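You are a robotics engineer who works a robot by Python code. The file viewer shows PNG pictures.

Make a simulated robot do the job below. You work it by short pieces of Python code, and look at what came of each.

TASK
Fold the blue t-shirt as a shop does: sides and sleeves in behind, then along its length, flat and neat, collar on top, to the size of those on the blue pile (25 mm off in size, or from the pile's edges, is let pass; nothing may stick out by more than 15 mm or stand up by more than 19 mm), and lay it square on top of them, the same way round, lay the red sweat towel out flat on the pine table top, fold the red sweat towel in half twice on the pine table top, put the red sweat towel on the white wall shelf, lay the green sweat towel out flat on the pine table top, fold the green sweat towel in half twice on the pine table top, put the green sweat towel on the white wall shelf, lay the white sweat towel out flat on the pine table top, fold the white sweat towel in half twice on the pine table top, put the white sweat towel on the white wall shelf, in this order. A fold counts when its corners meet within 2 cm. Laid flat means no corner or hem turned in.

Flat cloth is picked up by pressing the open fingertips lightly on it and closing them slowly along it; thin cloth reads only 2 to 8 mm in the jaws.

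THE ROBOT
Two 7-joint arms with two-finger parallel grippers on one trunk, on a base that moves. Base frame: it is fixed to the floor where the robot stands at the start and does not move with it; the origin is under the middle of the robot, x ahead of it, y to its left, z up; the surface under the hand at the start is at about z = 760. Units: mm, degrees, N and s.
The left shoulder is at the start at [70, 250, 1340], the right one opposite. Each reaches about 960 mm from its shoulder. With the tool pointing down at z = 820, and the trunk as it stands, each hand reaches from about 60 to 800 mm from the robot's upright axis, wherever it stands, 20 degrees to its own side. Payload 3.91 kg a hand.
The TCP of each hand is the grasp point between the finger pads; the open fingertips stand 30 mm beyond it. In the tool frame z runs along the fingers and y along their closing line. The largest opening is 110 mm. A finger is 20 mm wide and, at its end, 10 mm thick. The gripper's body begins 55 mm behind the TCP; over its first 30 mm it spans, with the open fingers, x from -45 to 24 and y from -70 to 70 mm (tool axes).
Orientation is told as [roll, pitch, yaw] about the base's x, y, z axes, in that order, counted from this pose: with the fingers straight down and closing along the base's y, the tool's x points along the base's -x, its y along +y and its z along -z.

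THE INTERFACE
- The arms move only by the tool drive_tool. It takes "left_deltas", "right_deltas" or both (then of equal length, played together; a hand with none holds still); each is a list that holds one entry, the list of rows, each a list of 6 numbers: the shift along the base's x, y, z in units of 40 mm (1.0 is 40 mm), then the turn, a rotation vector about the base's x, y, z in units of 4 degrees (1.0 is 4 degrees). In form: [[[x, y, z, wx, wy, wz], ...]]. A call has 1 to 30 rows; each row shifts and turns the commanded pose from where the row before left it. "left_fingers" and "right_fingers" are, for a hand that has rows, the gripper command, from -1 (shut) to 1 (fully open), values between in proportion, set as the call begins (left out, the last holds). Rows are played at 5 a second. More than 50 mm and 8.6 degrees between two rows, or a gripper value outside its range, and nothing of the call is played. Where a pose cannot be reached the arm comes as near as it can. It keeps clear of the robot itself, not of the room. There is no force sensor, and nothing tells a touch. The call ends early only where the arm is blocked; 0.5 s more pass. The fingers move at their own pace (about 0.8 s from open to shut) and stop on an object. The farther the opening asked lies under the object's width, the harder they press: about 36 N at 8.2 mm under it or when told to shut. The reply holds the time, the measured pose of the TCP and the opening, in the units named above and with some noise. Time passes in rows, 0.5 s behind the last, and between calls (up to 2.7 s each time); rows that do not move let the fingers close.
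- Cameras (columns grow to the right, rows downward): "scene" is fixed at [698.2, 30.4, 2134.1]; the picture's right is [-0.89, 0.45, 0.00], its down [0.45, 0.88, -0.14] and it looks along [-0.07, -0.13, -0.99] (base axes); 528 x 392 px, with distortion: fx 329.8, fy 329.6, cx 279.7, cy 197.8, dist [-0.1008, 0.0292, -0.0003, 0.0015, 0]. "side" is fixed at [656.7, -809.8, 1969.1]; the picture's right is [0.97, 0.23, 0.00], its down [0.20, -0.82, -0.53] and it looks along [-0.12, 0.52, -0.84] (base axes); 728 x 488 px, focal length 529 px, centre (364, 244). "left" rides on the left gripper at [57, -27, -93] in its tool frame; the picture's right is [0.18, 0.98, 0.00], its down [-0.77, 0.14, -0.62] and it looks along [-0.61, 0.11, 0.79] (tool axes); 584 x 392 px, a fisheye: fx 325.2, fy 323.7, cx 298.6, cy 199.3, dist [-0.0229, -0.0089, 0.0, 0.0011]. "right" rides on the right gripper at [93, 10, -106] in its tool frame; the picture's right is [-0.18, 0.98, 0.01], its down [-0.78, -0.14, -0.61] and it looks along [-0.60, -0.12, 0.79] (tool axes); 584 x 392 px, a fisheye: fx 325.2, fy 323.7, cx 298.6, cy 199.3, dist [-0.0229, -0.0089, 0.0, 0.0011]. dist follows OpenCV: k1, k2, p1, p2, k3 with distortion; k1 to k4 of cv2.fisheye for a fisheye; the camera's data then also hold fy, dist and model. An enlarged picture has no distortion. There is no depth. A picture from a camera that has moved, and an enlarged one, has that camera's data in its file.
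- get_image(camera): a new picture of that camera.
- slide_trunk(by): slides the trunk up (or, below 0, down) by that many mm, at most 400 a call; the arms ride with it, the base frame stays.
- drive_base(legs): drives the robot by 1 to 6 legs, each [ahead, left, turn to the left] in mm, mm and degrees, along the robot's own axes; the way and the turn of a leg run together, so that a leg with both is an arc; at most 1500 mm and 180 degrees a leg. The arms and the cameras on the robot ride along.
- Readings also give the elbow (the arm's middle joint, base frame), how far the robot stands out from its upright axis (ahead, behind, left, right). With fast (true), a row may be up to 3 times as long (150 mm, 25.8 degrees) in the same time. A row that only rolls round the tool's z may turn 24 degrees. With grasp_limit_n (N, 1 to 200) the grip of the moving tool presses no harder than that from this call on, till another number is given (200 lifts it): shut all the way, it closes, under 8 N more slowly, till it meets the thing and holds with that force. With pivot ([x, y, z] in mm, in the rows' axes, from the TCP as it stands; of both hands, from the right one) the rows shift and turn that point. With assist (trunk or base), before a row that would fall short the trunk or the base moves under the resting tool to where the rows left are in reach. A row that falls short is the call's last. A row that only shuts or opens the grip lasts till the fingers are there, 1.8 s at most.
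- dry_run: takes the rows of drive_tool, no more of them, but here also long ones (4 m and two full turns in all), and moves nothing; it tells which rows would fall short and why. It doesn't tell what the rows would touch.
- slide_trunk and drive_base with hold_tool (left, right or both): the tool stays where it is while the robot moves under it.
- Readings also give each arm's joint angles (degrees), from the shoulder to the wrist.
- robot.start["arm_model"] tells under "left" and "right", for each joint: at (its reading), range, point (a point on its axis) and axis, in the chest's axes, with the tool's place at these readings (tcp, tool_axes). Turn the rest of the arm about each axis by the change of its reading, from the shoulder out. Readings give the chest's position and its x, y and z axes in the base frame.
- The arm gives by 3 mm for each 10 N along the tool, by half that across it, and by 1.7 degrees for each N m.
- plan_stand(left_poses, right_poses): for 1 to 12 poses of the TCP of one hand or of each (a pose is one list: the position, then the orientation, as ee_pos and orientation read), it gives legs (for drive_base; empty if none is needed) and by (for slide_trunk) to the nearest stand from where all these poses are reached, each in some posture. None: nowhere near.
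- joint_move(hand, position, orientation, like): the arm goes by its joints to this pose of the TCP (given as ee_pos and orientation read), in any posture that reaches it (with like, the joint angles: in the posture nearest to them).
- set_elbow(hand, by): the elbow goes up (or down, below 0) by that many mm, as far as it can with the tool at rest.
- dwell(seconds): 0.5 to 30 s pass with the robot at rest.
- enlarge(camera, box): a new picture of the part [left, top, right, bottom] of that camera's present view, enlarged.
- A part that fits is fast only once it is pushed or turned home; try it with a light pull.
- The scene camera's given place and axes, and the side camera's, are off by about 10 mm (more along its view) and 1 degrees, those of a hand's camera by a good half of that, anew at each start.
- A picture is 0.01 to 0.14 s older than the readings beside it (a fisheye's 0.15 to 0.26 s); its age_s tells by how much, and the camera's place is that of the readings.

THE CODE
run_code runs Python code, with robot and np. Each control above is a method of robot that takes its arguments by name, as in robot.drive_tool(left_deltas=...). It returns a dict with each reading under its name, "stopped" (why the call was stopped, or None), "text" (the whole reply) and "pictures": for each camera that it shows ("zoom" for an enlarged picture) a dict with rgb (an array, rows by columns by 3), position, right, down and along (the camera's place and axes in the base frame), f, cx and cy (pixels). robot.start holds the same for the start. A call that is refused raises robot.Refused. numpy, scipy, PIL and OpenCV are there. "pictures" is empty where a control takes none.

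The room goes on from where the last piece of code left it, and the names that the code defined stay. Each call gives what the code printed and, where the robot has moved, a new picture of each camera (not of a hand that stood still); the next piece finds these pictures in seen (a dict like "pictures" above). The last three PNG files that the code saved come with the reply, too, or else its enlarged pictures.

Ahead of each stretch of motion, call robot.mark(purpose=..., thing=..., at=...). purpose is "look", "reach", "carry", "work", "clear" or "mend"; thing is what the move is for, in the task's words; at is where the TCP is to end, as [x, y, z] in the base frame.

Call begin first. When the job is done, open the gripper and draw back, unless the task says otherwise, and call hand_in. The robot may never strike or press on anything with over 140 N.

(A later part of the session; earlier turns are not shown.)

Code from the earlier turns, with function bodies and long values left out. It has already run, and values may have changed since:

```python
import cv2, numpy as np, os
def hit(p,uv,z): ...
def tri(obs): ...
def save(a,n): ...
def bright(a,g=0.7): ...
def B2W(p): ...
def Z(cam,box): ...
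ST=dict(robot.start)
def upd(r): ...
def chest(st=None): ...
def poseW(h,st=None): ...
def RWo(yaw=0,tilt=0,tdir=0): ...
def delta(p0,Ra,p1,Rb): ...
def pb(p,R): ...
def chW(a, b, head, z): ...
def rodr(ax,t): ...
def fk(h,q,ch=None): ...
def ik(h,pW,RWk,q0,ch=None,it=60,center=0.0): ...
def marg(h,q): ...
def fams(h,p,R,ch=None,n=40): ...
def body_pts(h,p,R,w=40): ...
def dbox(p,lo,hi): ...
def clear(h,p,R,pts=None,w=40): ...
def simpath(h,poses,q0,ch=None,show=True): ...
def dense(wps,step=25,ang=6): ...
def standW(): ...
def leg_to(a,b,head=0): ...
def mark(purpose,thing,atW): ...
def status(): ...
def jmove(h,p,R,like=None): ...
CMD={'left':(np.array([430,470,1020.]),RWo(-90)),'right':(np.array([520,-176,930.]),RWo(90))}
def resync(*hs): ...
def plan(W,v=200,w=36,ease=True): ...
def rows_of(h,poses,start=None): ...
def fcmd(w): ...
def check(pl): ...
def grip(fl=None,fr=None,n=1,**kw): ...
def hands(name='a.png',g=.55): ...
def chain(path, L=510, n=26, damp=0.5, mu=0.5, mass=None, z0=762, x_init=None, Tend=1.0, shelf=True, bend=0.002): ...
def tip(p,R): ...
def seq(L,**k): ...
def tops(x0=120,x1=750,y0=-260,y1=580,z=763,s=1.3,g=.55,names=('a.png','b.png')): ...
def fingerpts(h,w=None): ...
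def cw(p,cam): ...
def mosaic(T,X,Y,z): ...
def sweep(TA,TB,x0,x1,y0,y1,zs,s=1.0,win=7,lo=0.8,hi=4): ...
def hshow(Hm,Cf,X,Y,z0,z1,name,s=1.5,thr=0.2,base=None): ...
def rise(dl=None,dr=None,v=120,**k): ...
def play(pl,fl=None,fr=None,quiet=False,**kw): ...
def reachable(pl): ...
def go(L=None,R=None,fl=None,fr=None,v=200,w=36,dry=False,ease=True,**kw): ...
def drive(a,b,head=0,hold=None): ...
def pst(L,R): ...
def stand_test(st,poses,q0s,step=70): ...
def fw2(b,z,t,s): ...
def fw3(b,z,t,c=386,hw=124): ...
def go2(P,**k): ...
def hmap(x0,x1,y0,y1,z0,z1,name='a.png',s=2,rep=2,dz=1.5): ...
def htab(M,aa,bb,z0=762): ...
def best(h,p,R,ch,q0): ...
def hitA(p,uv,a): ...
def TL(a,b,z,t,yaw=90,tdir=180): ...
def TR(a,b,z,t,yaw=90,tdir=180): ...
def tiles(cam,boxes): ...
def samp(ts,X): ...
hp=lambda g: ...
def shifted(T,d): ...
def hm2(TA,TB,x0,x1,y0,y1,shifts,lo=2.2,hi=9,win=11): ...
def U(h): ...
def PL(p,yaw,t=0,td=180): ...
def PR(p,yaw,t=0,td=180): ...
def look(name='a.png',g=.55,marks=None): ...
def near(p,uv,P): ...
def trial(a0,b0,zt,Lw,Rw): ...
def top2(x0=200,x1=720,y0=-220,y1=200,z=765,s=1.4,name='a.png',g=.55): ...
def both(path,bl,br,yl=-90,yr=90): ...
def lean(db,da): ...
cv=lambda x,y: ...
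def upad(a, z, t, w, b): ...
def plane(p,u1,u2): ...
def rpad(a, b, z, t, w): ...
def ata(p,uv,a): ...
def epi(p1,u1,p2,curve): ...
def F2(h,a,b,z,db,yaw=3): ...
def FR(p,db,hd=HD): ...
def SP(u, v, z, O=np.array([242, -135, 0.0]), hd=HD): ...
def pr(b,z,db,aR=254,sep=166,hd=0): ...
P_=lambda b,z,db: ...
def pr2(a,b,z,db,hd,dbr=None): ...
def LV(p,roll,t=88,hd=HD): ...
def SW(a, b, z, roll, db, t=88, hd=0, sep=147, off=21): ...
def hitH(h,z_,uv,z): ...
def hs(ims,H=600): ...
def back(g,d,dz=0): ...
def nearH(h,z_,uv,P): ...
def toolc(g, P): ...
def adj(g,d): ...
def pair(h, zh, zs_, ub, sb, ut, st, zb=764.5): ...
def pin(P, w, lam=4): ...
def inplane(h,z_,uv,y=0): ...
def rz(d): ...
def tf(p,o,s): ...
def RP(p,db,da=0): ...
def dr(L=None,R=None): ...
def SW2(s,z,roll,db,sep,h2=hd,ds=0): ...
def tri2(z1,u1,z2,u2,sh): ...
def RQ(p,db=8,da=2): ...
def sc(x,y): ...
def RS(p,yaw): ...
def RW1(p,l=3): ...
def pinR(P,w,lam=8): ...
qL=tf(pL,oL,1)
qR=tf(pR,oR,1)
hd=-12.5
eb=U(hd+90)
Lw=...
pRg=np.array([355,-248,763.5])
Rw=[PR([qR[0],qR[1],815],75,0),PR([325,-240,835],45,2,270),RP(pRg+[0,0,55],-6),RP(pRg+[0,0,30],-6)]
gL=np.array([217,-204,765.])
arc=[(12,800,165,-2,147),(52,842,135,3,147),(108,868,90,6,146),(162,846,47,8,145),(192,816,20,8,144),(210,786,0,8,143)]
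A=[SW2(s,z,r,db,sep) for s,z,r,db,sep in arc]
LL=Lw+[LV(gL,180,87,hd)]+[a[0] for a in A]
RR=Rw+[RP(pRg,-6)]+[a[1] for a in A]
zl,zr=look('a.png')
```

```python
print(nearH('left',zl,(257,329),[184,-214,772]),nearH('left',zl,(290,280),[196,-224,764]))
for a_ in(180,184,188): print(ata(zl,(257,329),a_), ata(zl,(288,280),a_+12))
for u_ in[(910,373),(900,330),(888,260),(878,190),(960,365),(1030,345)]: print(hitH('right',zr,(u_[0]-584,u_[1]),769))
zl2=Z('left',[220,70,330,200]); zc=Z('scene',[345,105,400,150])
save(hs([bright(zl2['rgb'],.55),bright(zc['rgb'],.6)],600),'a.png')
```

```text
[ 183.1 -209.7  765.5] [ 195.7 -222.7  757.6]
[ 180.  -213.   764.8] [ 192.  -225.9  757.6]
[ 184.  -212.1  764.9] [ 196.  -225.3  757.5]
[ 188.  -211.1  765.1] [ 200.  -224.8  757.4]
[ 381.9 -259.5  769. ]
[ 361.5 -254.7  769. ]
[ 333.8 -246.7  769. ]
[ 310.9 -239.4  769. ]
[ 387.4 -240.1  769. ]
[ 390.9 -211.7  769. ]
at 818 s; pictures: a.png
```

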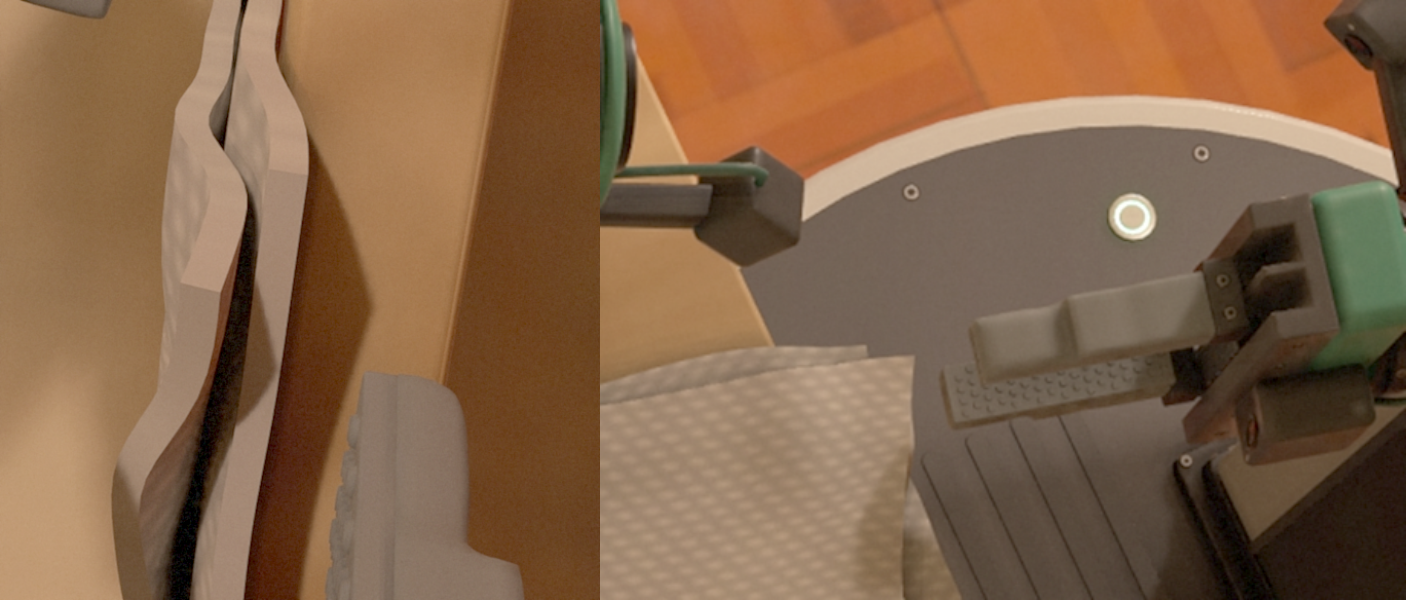

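```python
gL=np.array([219,-207.5,765.]); pRg=np.array([363,-249,763.5])
mark('reach','white sweat towel',LV(gL,180,87,hd)[0])
go(L=[LV(gL-U(hd)*22+[0,0,1],180,87,hd),LV(gL,180,87,hd)],R=[RP(pRg+[0,0,12],-6),RP(pRg,-6)],v=[70,45])
zl=Z('left',[180,60,380,260]); zr=Z('right',[210,110,390,270])
save(hs([bright(zl['rgb'],.55),bright(zr['rgb'],.55)],600),'a.png')
top2(140,500,-300,60,z=768,s=2.0,name='b.png')
```

```text
left [ 190.2 -200.7  770.4] dev [0.5 0.3 0.1] 0.2deg w 38.1 q [  13.    5. -115.   71.  -73.  -95. -151.] elb [109. 139. 976.]
right [ 362.3 -250.5  794.1] dev [-0.   1.6  1.8] 0.1deg w 37.5 q [ 29.  35. -75. 102.  39. -72.  78.] elb [ 198. -592. 1074.]
t 819.1 chest z 1367.8
at 819 s; pictures: scene, right, left, side, a.png, b.png
```

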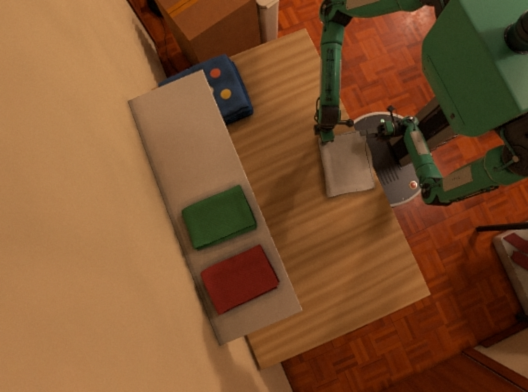

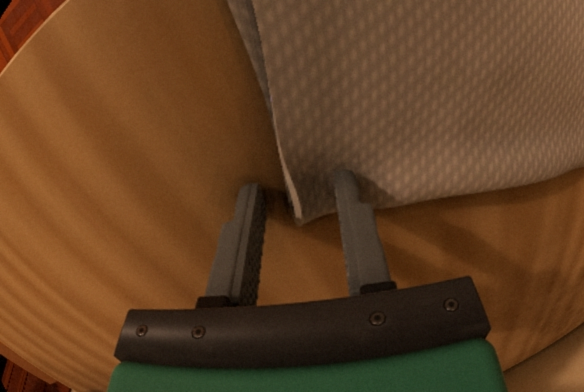

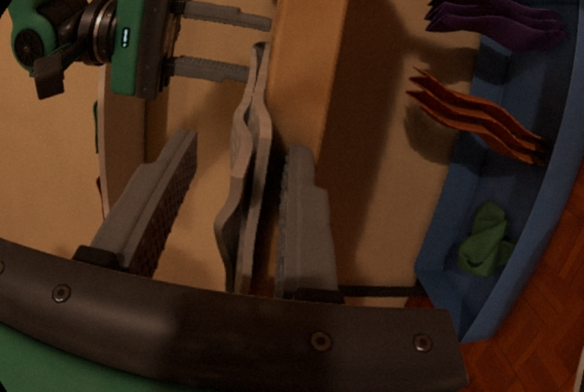

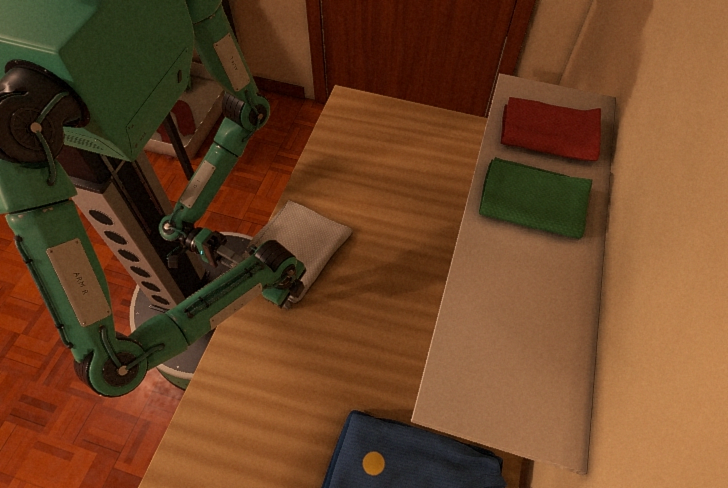

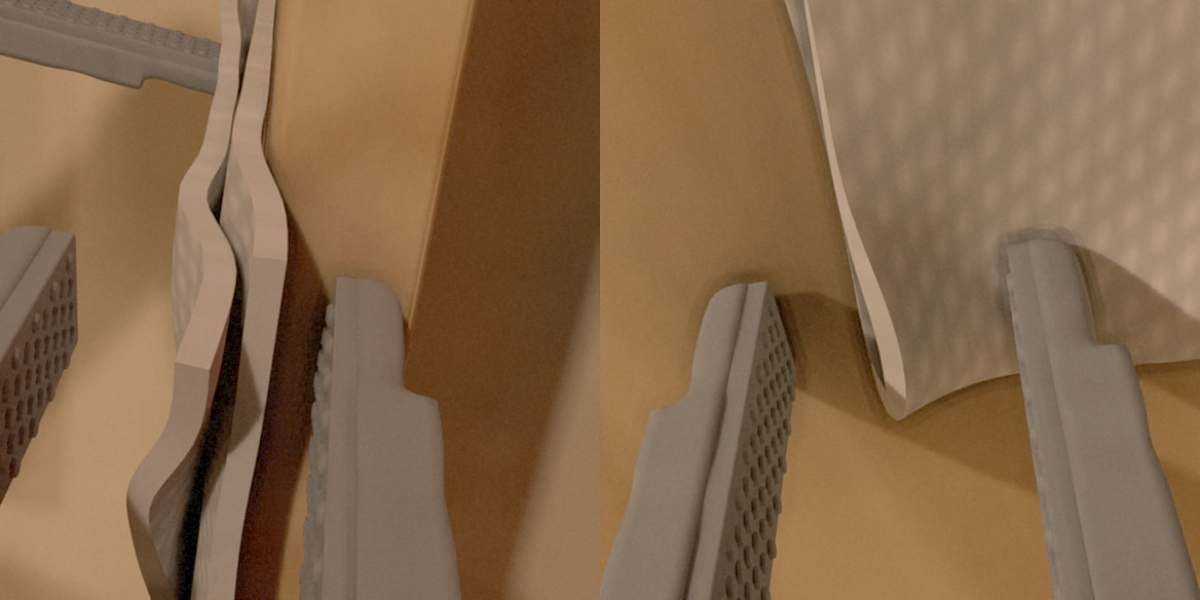

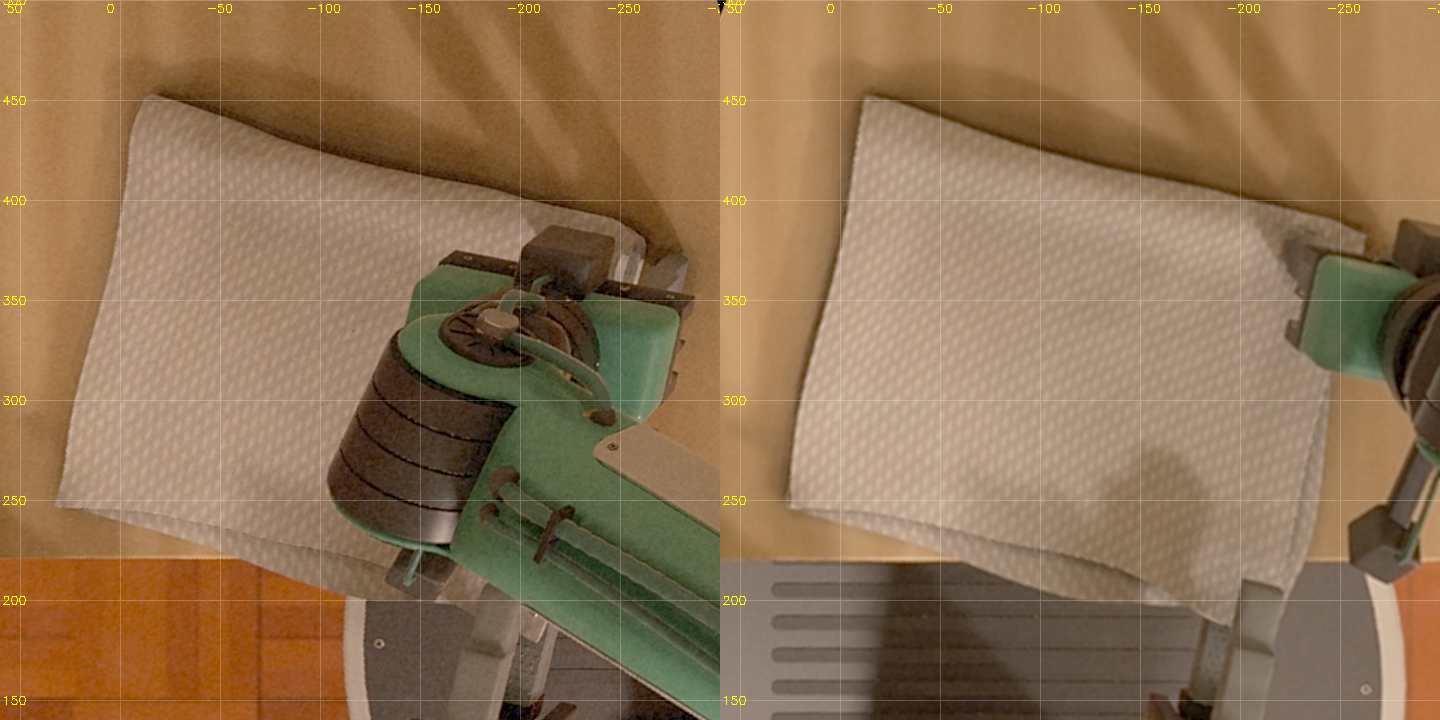

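```python
mark('work','white sweat towel',LV(gL,180,87,hd)[0])
play({'left':[LV(gL,180,87,hd)]*4,'right':[RP(pRg+eb*s,-6) for s in(4,8,9,9)]},fl=0,fr=0)
zl=Z('left',[180,60,380,260]); zr=Z('right',[210,110,390,270])
save(hs([bright(zl['rgb'],.55),bright(zr['rgb'],.55)],600),'a.png')
```

```text
left [ 189.9 -201.1  770.2] dev [ 0.1 -0.1 -0.1] 0.3deg w 5.4 q [  13.    5. -115.   70.  -73.  -95. -151.] elb [108. 136. 976.]
right [ 364.9 -242.8  796.6] dev [0.6 0.5 4.3] 0.3deg w 8.3 q [ 29.  34. -75. 102.  39. -73.  78.] elb [ 201. -586. 1072.]
t 820.3 chest z 1368.0
at 820 s; pictures: scene, right, left, side, a.png
```

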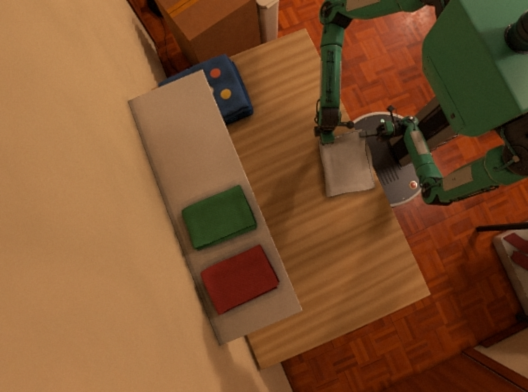

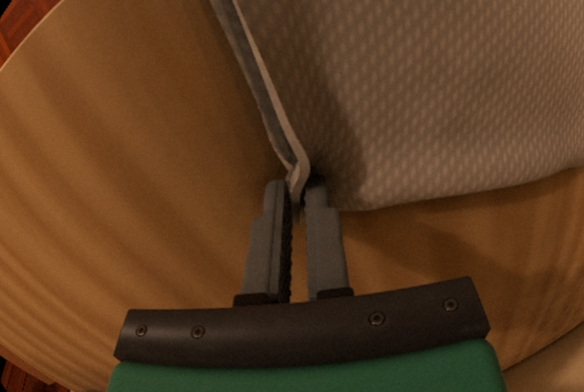

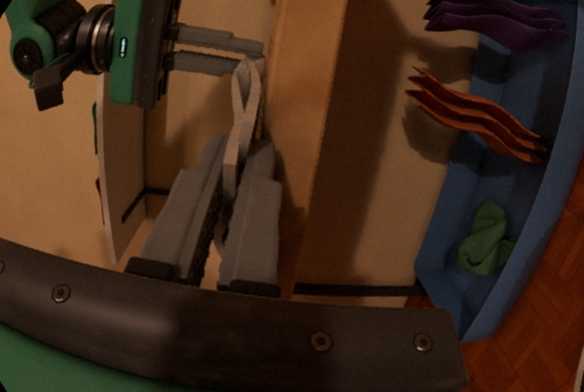

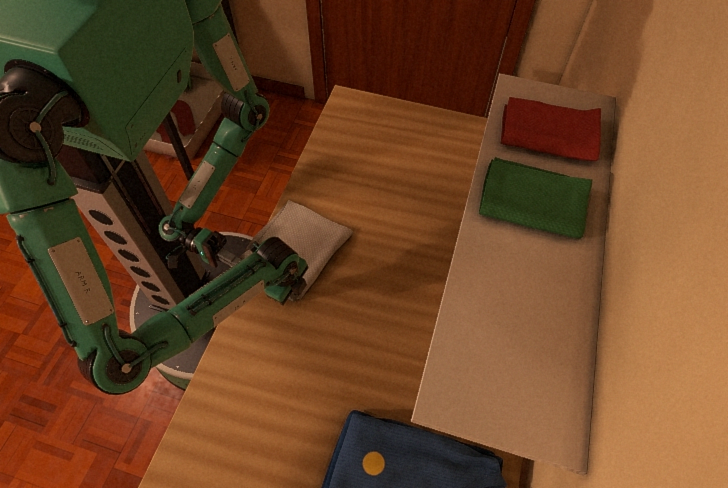

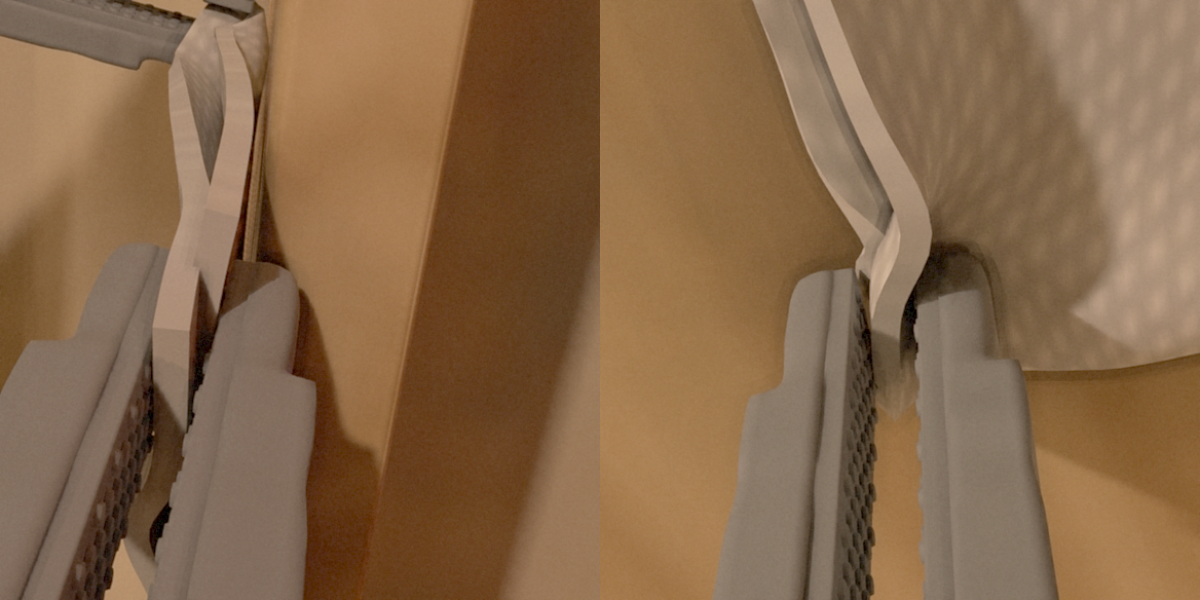

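```python
def SW3(s,z,roll,db,sep,h2=hd,ds=0,dr_=0,dz=0):
    P=gL+eb*s+U(hd)*ds; P[2]=z; r=np.radians(roll); e=eb*np.cos(r)+np.array([0,0,np.sin(r)])
    t,td=lean(db,4)
    return LV(P,roll,87,h2),PR(P+sep*U(hd)+6.4*e+(5.6+dr_)*eb+[0,0,dz],h2,t,td+h2)
arc=[(11,798,165,-3,149.5),(50,837,135,1,149),(105,862,90,5,149),(156,842,47,8,148.5),(183,816,20,8,148)]
A=[SW3(*a) for a in arc]
mark('work','white sweat towel',A[-1][0][0])
go(L=[A[0][0]],R=[A[0][1]],v=90)
print(ST['left_grip_width'],ST['right_grip_width'])
zl=Z('left',[130,0,430,260]); zr=Z('right',[180,80,420,300])
save(hs([bright(zl['rgb'],.55),bright(zr['rgb'],.55)],600),'a.png')
```

```text
left [ 193.8 -189.6  803.8] dev [1.7 0.6 0.5] 0.4deg w 5.0 q [  14.    9. -115.   80.  -74.  -96. -141.] elb [121. 164. 980.]
right [ 368.7 -230.6  829.2] dev [-0.2  1.1  0.7] 0.4deg w 3.8 q [ 33.  32. -74. 103.  45. -81.  79.] elb [ 223. -575. 1078.]
t 821.4 chest z 1367.8
5.0 3.8
at 822 s; pictures: scene, right, left, side, a.png
```

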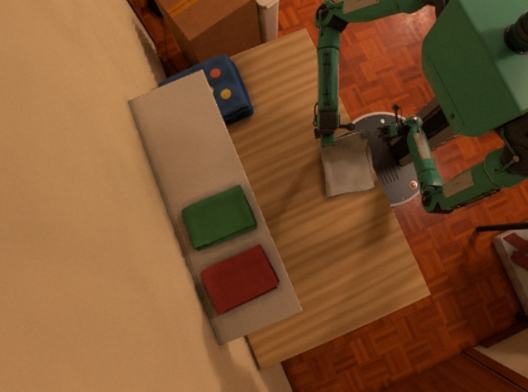

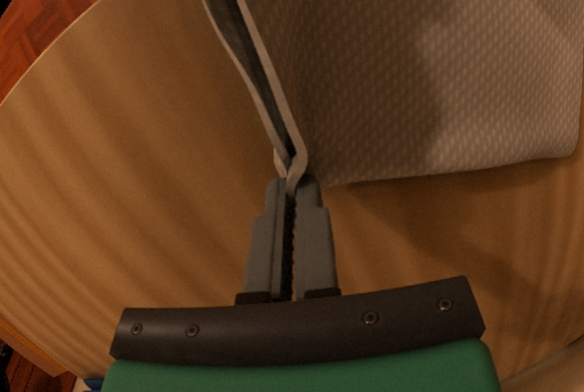

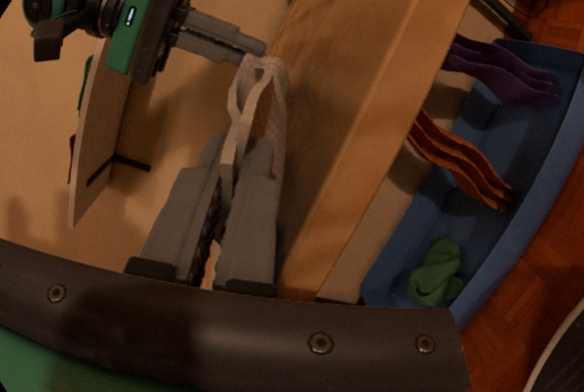

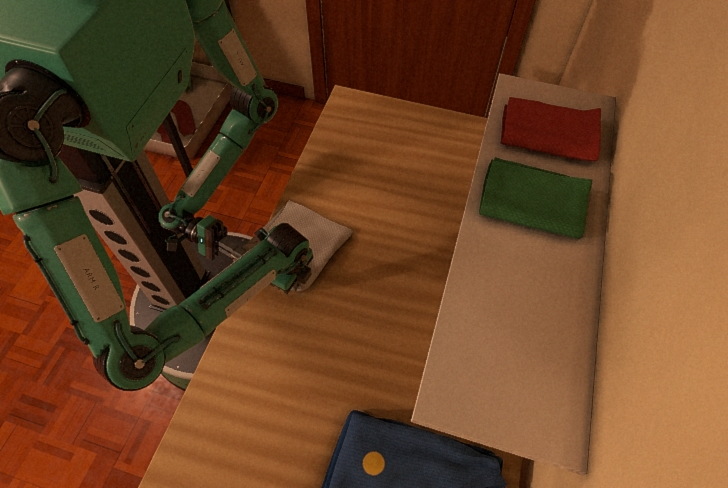

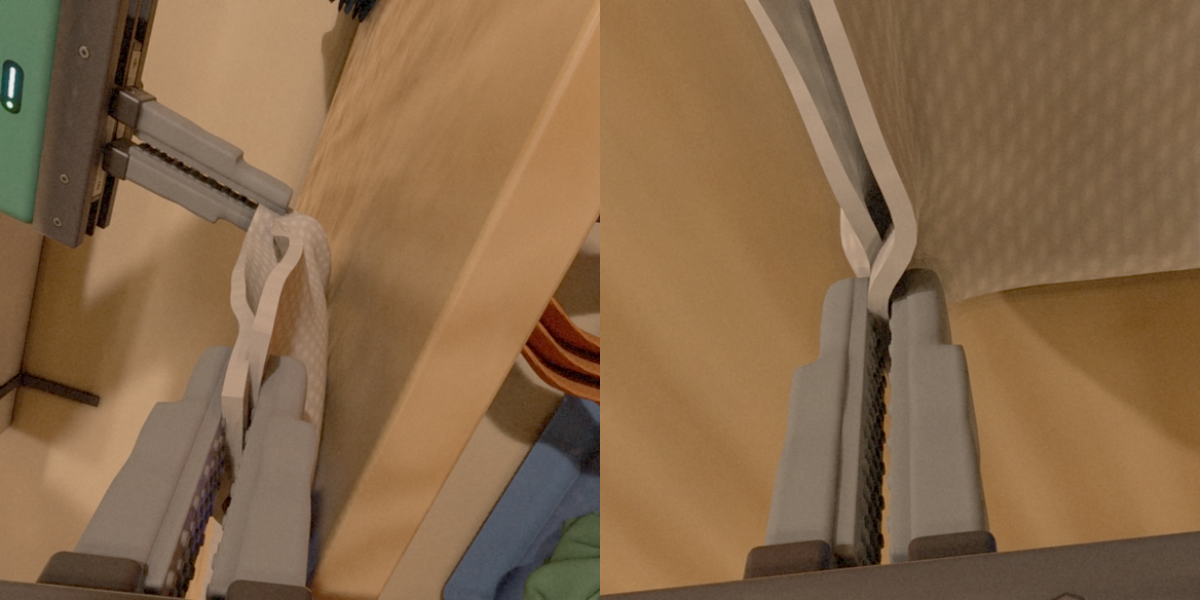

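```python
go(L=[a[0] for a in A[1:]],R=[a[1] for a in A[1:]],v=110,w=42)
zl=Z('left',[100,0,480,300]); zr=Z('right',[150,40,450,300])
save(hs([bright(zl['rgb'],.55),bright(zr['rgb'],.55)],600),'a.png')
top2(160,480,-200,80,z=768,s=2.4,name='b.png')
```

```text
left [230.3 -22.5 821.4] dev [ 0.9 -0.1  0.1] 0.3deg w 4.9 q [  14.   33. -108.   96.  -82.  -89.   10.] elb [ 110.  322. 1031.]
right [408.3 -44.3 847.4] dev [-0.2  1.6  0.6] 0.4deg w 3.7 q [ 42.   2. -79.  77.  44. -95.  85.] elb [ 298. -370. 1072.]
t 826.4 chest z 1367.8
at 826 s; pictures: scene, right, left, side, a.png, b.png
```

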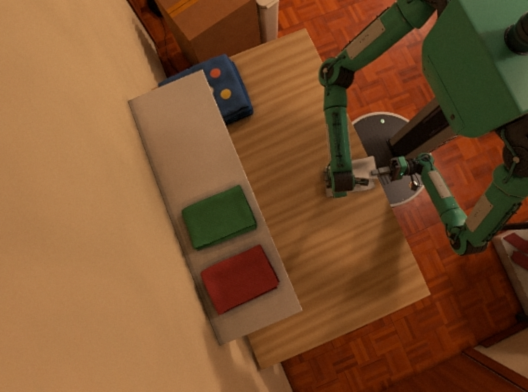

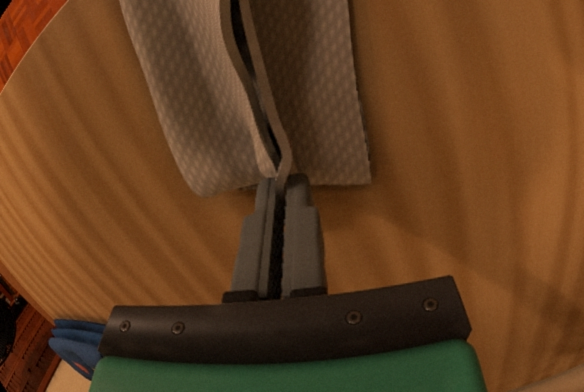

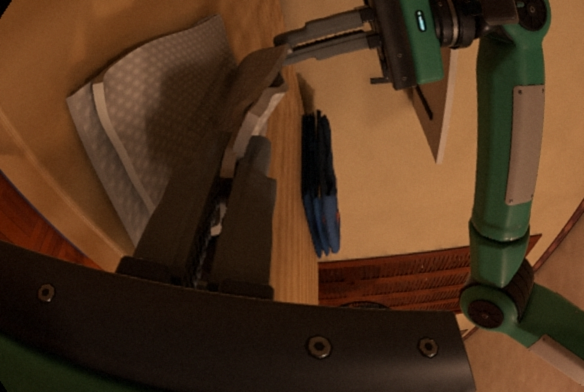

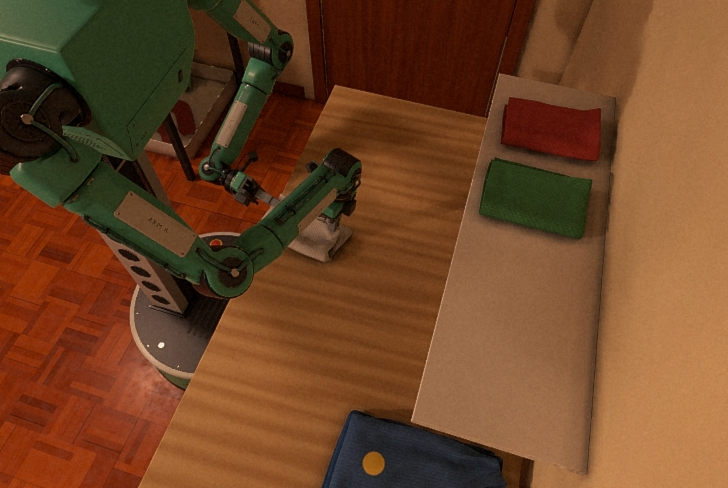

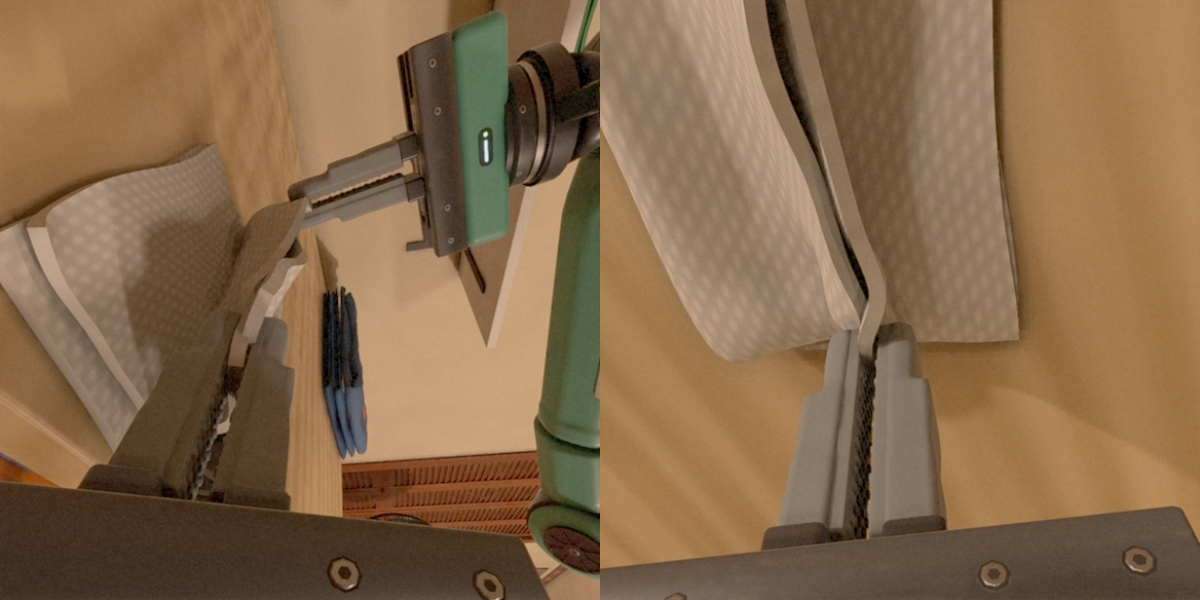

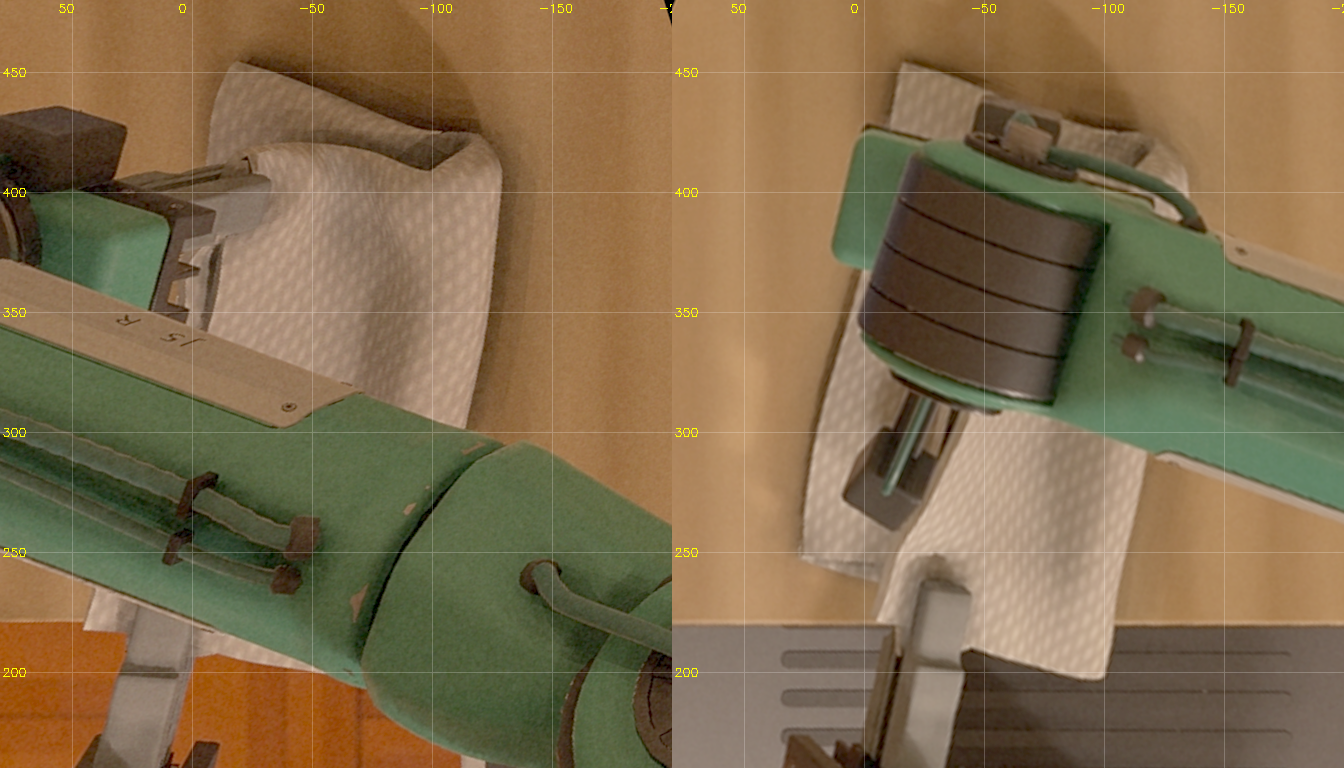

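```python
zl1=Z('left',[40,40,160,160]); zl2=Z('left',[190,70,330,230]); zc=Z('scene',[350,160,395,200]); zs=Z('side',[255,175,325,230])
save(hs([bright(zl1['rgb'],.5),bright(zl2['rgb'],.5)],600),'a.png'); save(hs([bright(zc['rgb'],.6),bright(zs['rgb'],.6)],600),'b.png')
print([z['rgb'].shape for z in(zl1,zl2,zc,zs)])
```

```text
[(584, 584, 3), (584, 584, 3), (393, 528, 3), (488, 728, 3)]
at 826 s; pictures: a.png, b.png
```

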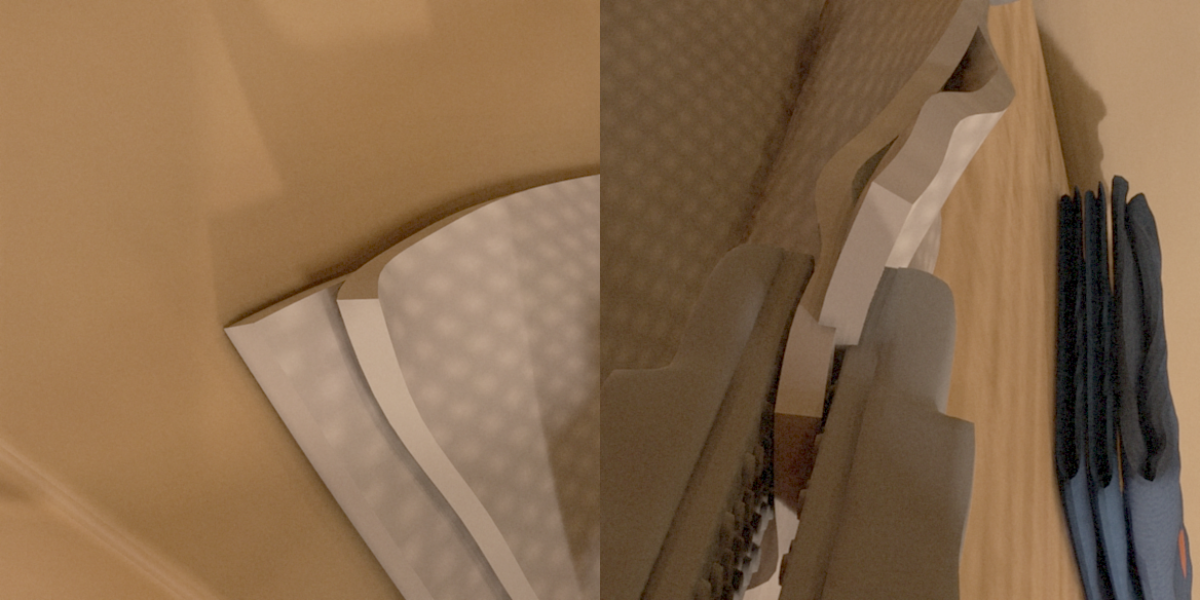

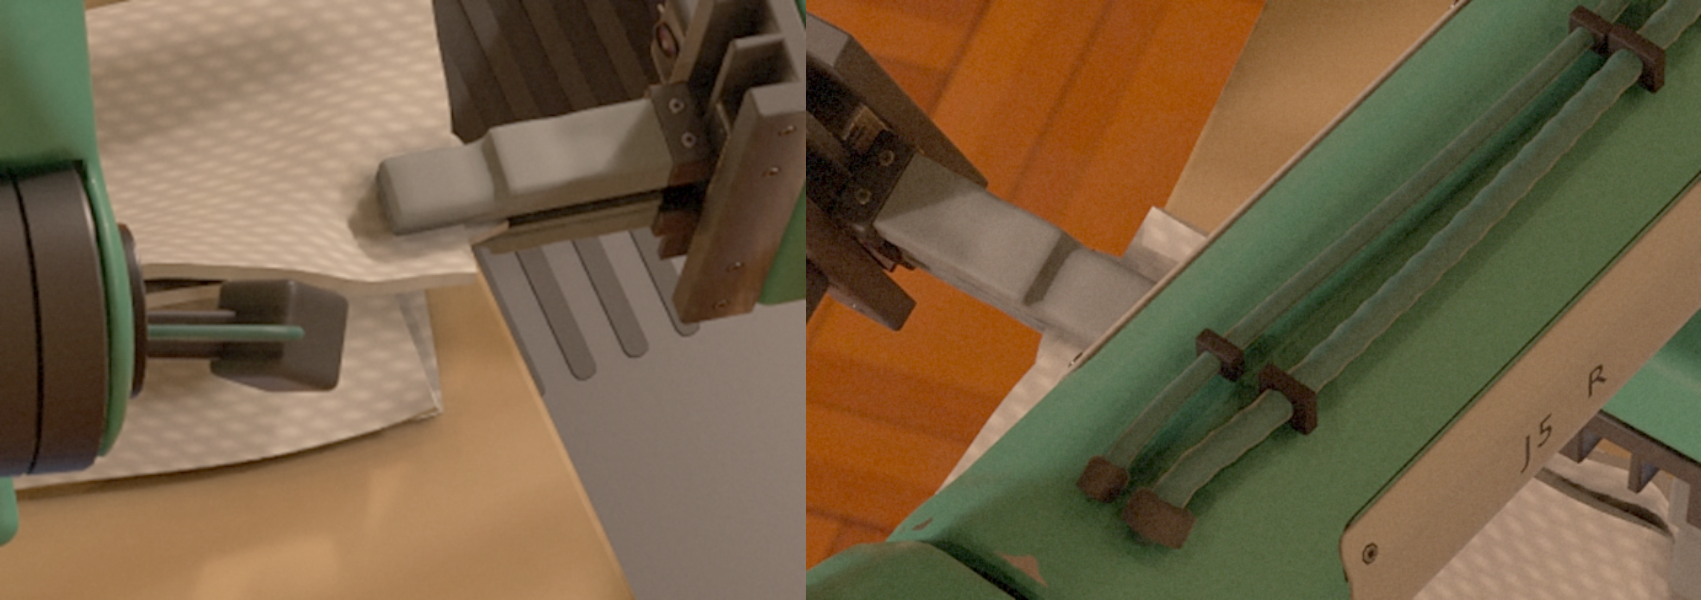

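```python
k=584/600; kc=393/600; ks=488/600
C1=hitH('left',zl1,(233*k,326*k),762.3); print('C1',C1,[hitH('left',zl1,(360*k,298*k),z) for z in(768,772,775)])
print('C1 scene',hit(zc,(442*kc,413*kc),763),'C2 scene',hit(zc,(436*kc,410*kc),773))
C4f,e=tri([(zc,(478*kc,275*kc)),(zs,((1153-806)*ks,208*ks))]); print('C4 fixed',C4f,e)
g=poseW('left'); P=g[0]+30*g[1][:,2]; print('tips',P-[0,0,3.7])
# held corners: rays met with the clamp's mid-plane (tool y offset)
def onplane(z_,uv,yoff):
    a_=nearH('left',z_,uv,P); b_=nearH('left',z_,uv,P+50*np.array(z_['along'])); 
    ya=(a_+[0,0,3.5]-P)@g[1][:,1]; yb=(b_+[0,0,3.5]-P)@g[1][:,1]; X=a_+(b_-a_)*(yoff-ya)/(yb-ya); return (X+[0,0,3.5]-P)@g[1]
for zt in(-15,-19,-23):
    a_=nearH('left',zl2,(292*k,194*k),P)+[0,0,3.5]; b_=nearH('left',zl2,(292*k,194*k),P+50*np.array(zl2['along']))+[0,0,3.5]
    ta=(a_-P)@g[1]; tb=(b_-P)@g[1]; print('L4',ta+(tb-ta)*(zt-ta[2])/(tb[2]-ta[2]))
for zt in(-30,-33,-36):
    a_=nearH('left',zl2,(201*k,414*k),P)+[0,0,3.5]; b_=nearH('left',zl2,(201*k,414*k),P+50*np.array(zl2['along']))+[0,0,3.5]
    ta=(a_-P)@g[1]; tb=(b_-P)@g[1]; print('L3',ta+(tb-ta)*(zt-ta[2])/(tb[2]-ta[2]))
print('C1 rel gL: U',(C1-gL)@U(hd),'eb',(C1-gL)@eb)
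for u_ in[(1018,340),(1015,270),(1003,180),(993,50),(920,342)]:
    X=hitH('right',zr,((u_[0]-600)*k,u_[1]*k),768); print('R static',X,(X-gL)@U(hd),(X-gL)@eb)
```

```text
C1 [251.6  20.1 762.3] [array([265.3,  15.5, 768. ]), array([260.8,  17.2, 772. ]), array([257.4,  18.5, 775. ])]
C1 scene [245.7  27.5 763. ] C2 scene [250.2  26.5 773. ]
C4 fixed [245.    0.2 834.2] [array([-1.2,  0.6]), array([-1.7, -0.7])]
tips [259.6 -28.8 816.2]
L4 [ 24.1   6.6 -15. ]
L4 [ 25.9   6.9 -19. ]
L4 [ 27.8   7.1 -23. ]
L3 [  8.3   1.4 -30. ]
L3 [ 10.5   1.8 -33. ]
L3 [ 12.7   2.3 -36. ]
C1 rel gL: U -17.395234637593042 eb 229.2612790882417
R static [443.6 -12.7 768. ] 177.1035247620951 238.8157201035837
R static [413.9  -5.4 768. ] 146.53264774623787 239.45316083797053
R static [380.9  -0.1 768. ] 113.17271910107615 237.50565299698496
R static [343.2   8.2 768. ] 74.59223889819876 237.43706402755606
R static [432.4 -51.  768. ] 174.45196719991048 199.0135954413138
at 826 s; pictures: none, as the robot has not moved
```

```python
fin=[(193,801,10,8,148.3,hd,6,-2),(200,791,3,8,148.5,hd,12,-4),(204,786,0,8,148.5,hd,14,-4)]
B=[SW3(*a) for a in fin]
mark('work','white sweat towel',B[-1][0][0])
go(L=[a[0] for a in B],R=[a[1] for a in B],v=50,w=30)
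zl=Z('left',[80,20,380,280]); zr=Z('right',[150,40,450,300])
save(hs([bright(zl['rgb'],.55),bright(zr['rgb'],.55)],600),'a.png')
top2(160,480,-200,80,z=772,s=2.4,name='b.png')
```

```text
left [248.3  -4.6 790.8] dev [ 0.8  0.2 -0.5] 0.1deg w 4.9 q [  15.   33. -107.   90.  -82.  -87.   35.] elb [ 113.  321. 1032.]
right [425.8 -31.2 815.4] dev [-0.7  0.9  0.8] 0.5deg w 3.7 q [ 42.  -2. -79.  68.  43. -90.  81.] elb [ 296. -343. 1072.]
t 827.9 chest z 1367.9
at 828 s; pictures: scene, right, left, side, a.png, b.png
```

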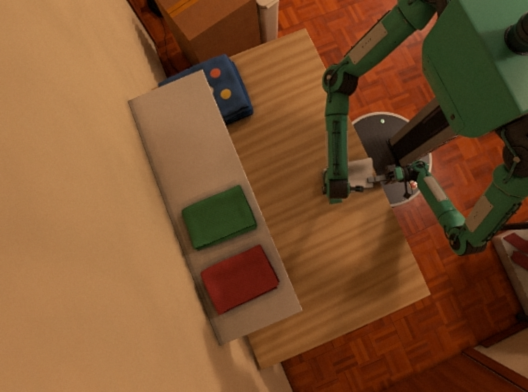

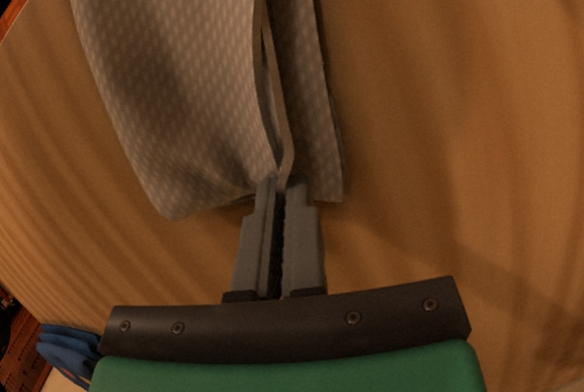

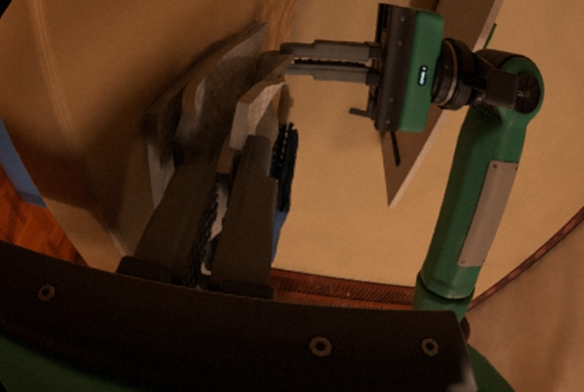

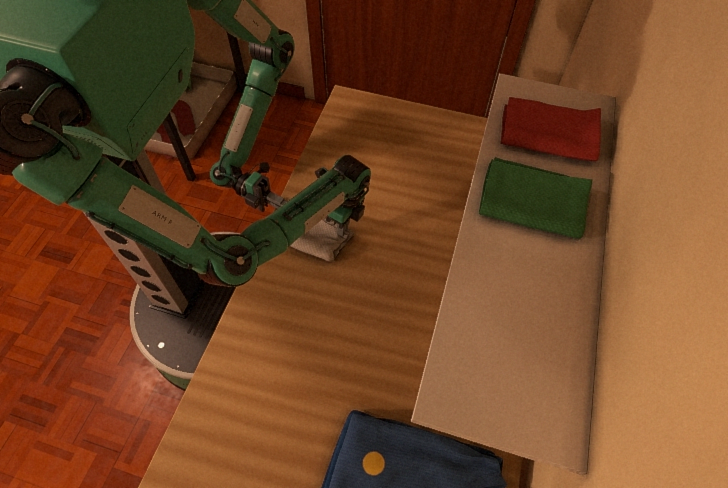

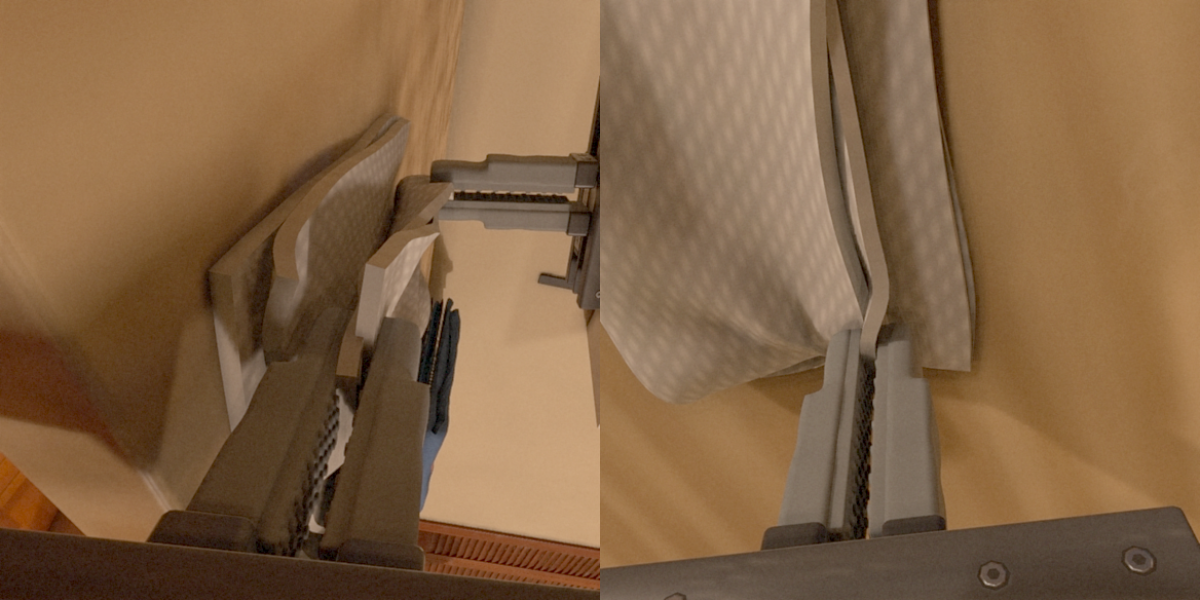

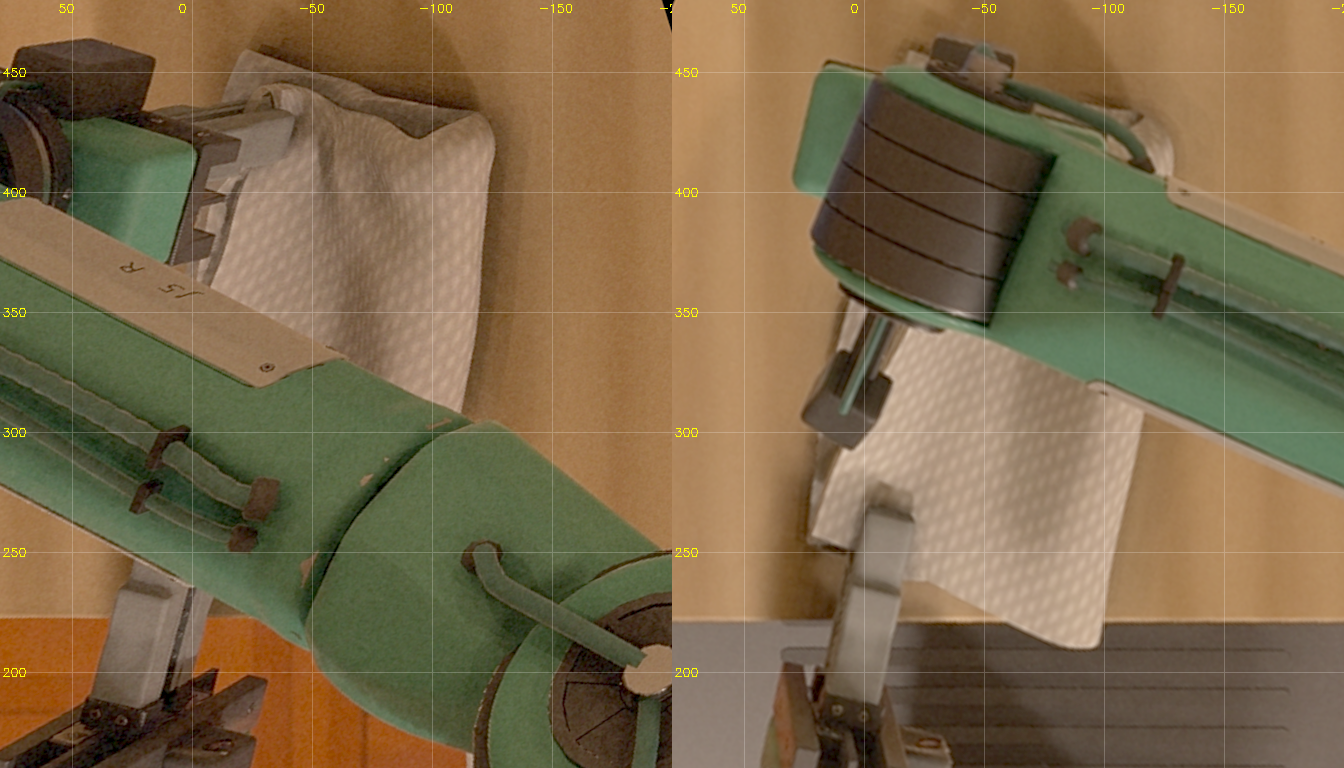

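```python
zl1=Z('left',[120,90,270,240]); zc=Z('scene',[345,165,385,200]); zs=Z('side',[300,215,370,275])
save(hs([bright(zl1['rgb'],.45),bright(zc['rgb'],.6)],700),'a.png'); save(bright(zs['rgb'],.6),'b.png')
for u_ in[(970,372),(974,300),(960,220),(942,120),(928,0),(920,368)]:
    X=hitH('right',zr,((u_[0]-600)*k,u_[1]*k),766); print('R static',X,(X-gL)@U(hd),(X-gL)@eb)
g=poseW('right'); X=g[0]+30*g[1][:,2]; print('R tips',X,(X-gL)@U(hd),(X-gL)@eb)
```

```text
R static [450.9 -15.1 766. ] 184.80969213498375 238.012001369863
R static [424.   -4.7 766. ] 156.28502462067266 242.3627646411202
R static [397.2  -0.2 766. ] 129.11469408286723 240.9911518822646
R static [369.2   4.5 766. ] 100.80725967052659 239.4724261304298
R static [342.6  10.8 766. ] 73.4146989327857 239.8647327153072
R static [444.  -31.8 766. ] 181.6573137958533 220.2593270543607
R tips [422.9 -34.8 785.8] 161.70148553975525 212.72897820855448
at 828 s; pictures: a.png, b.png
```

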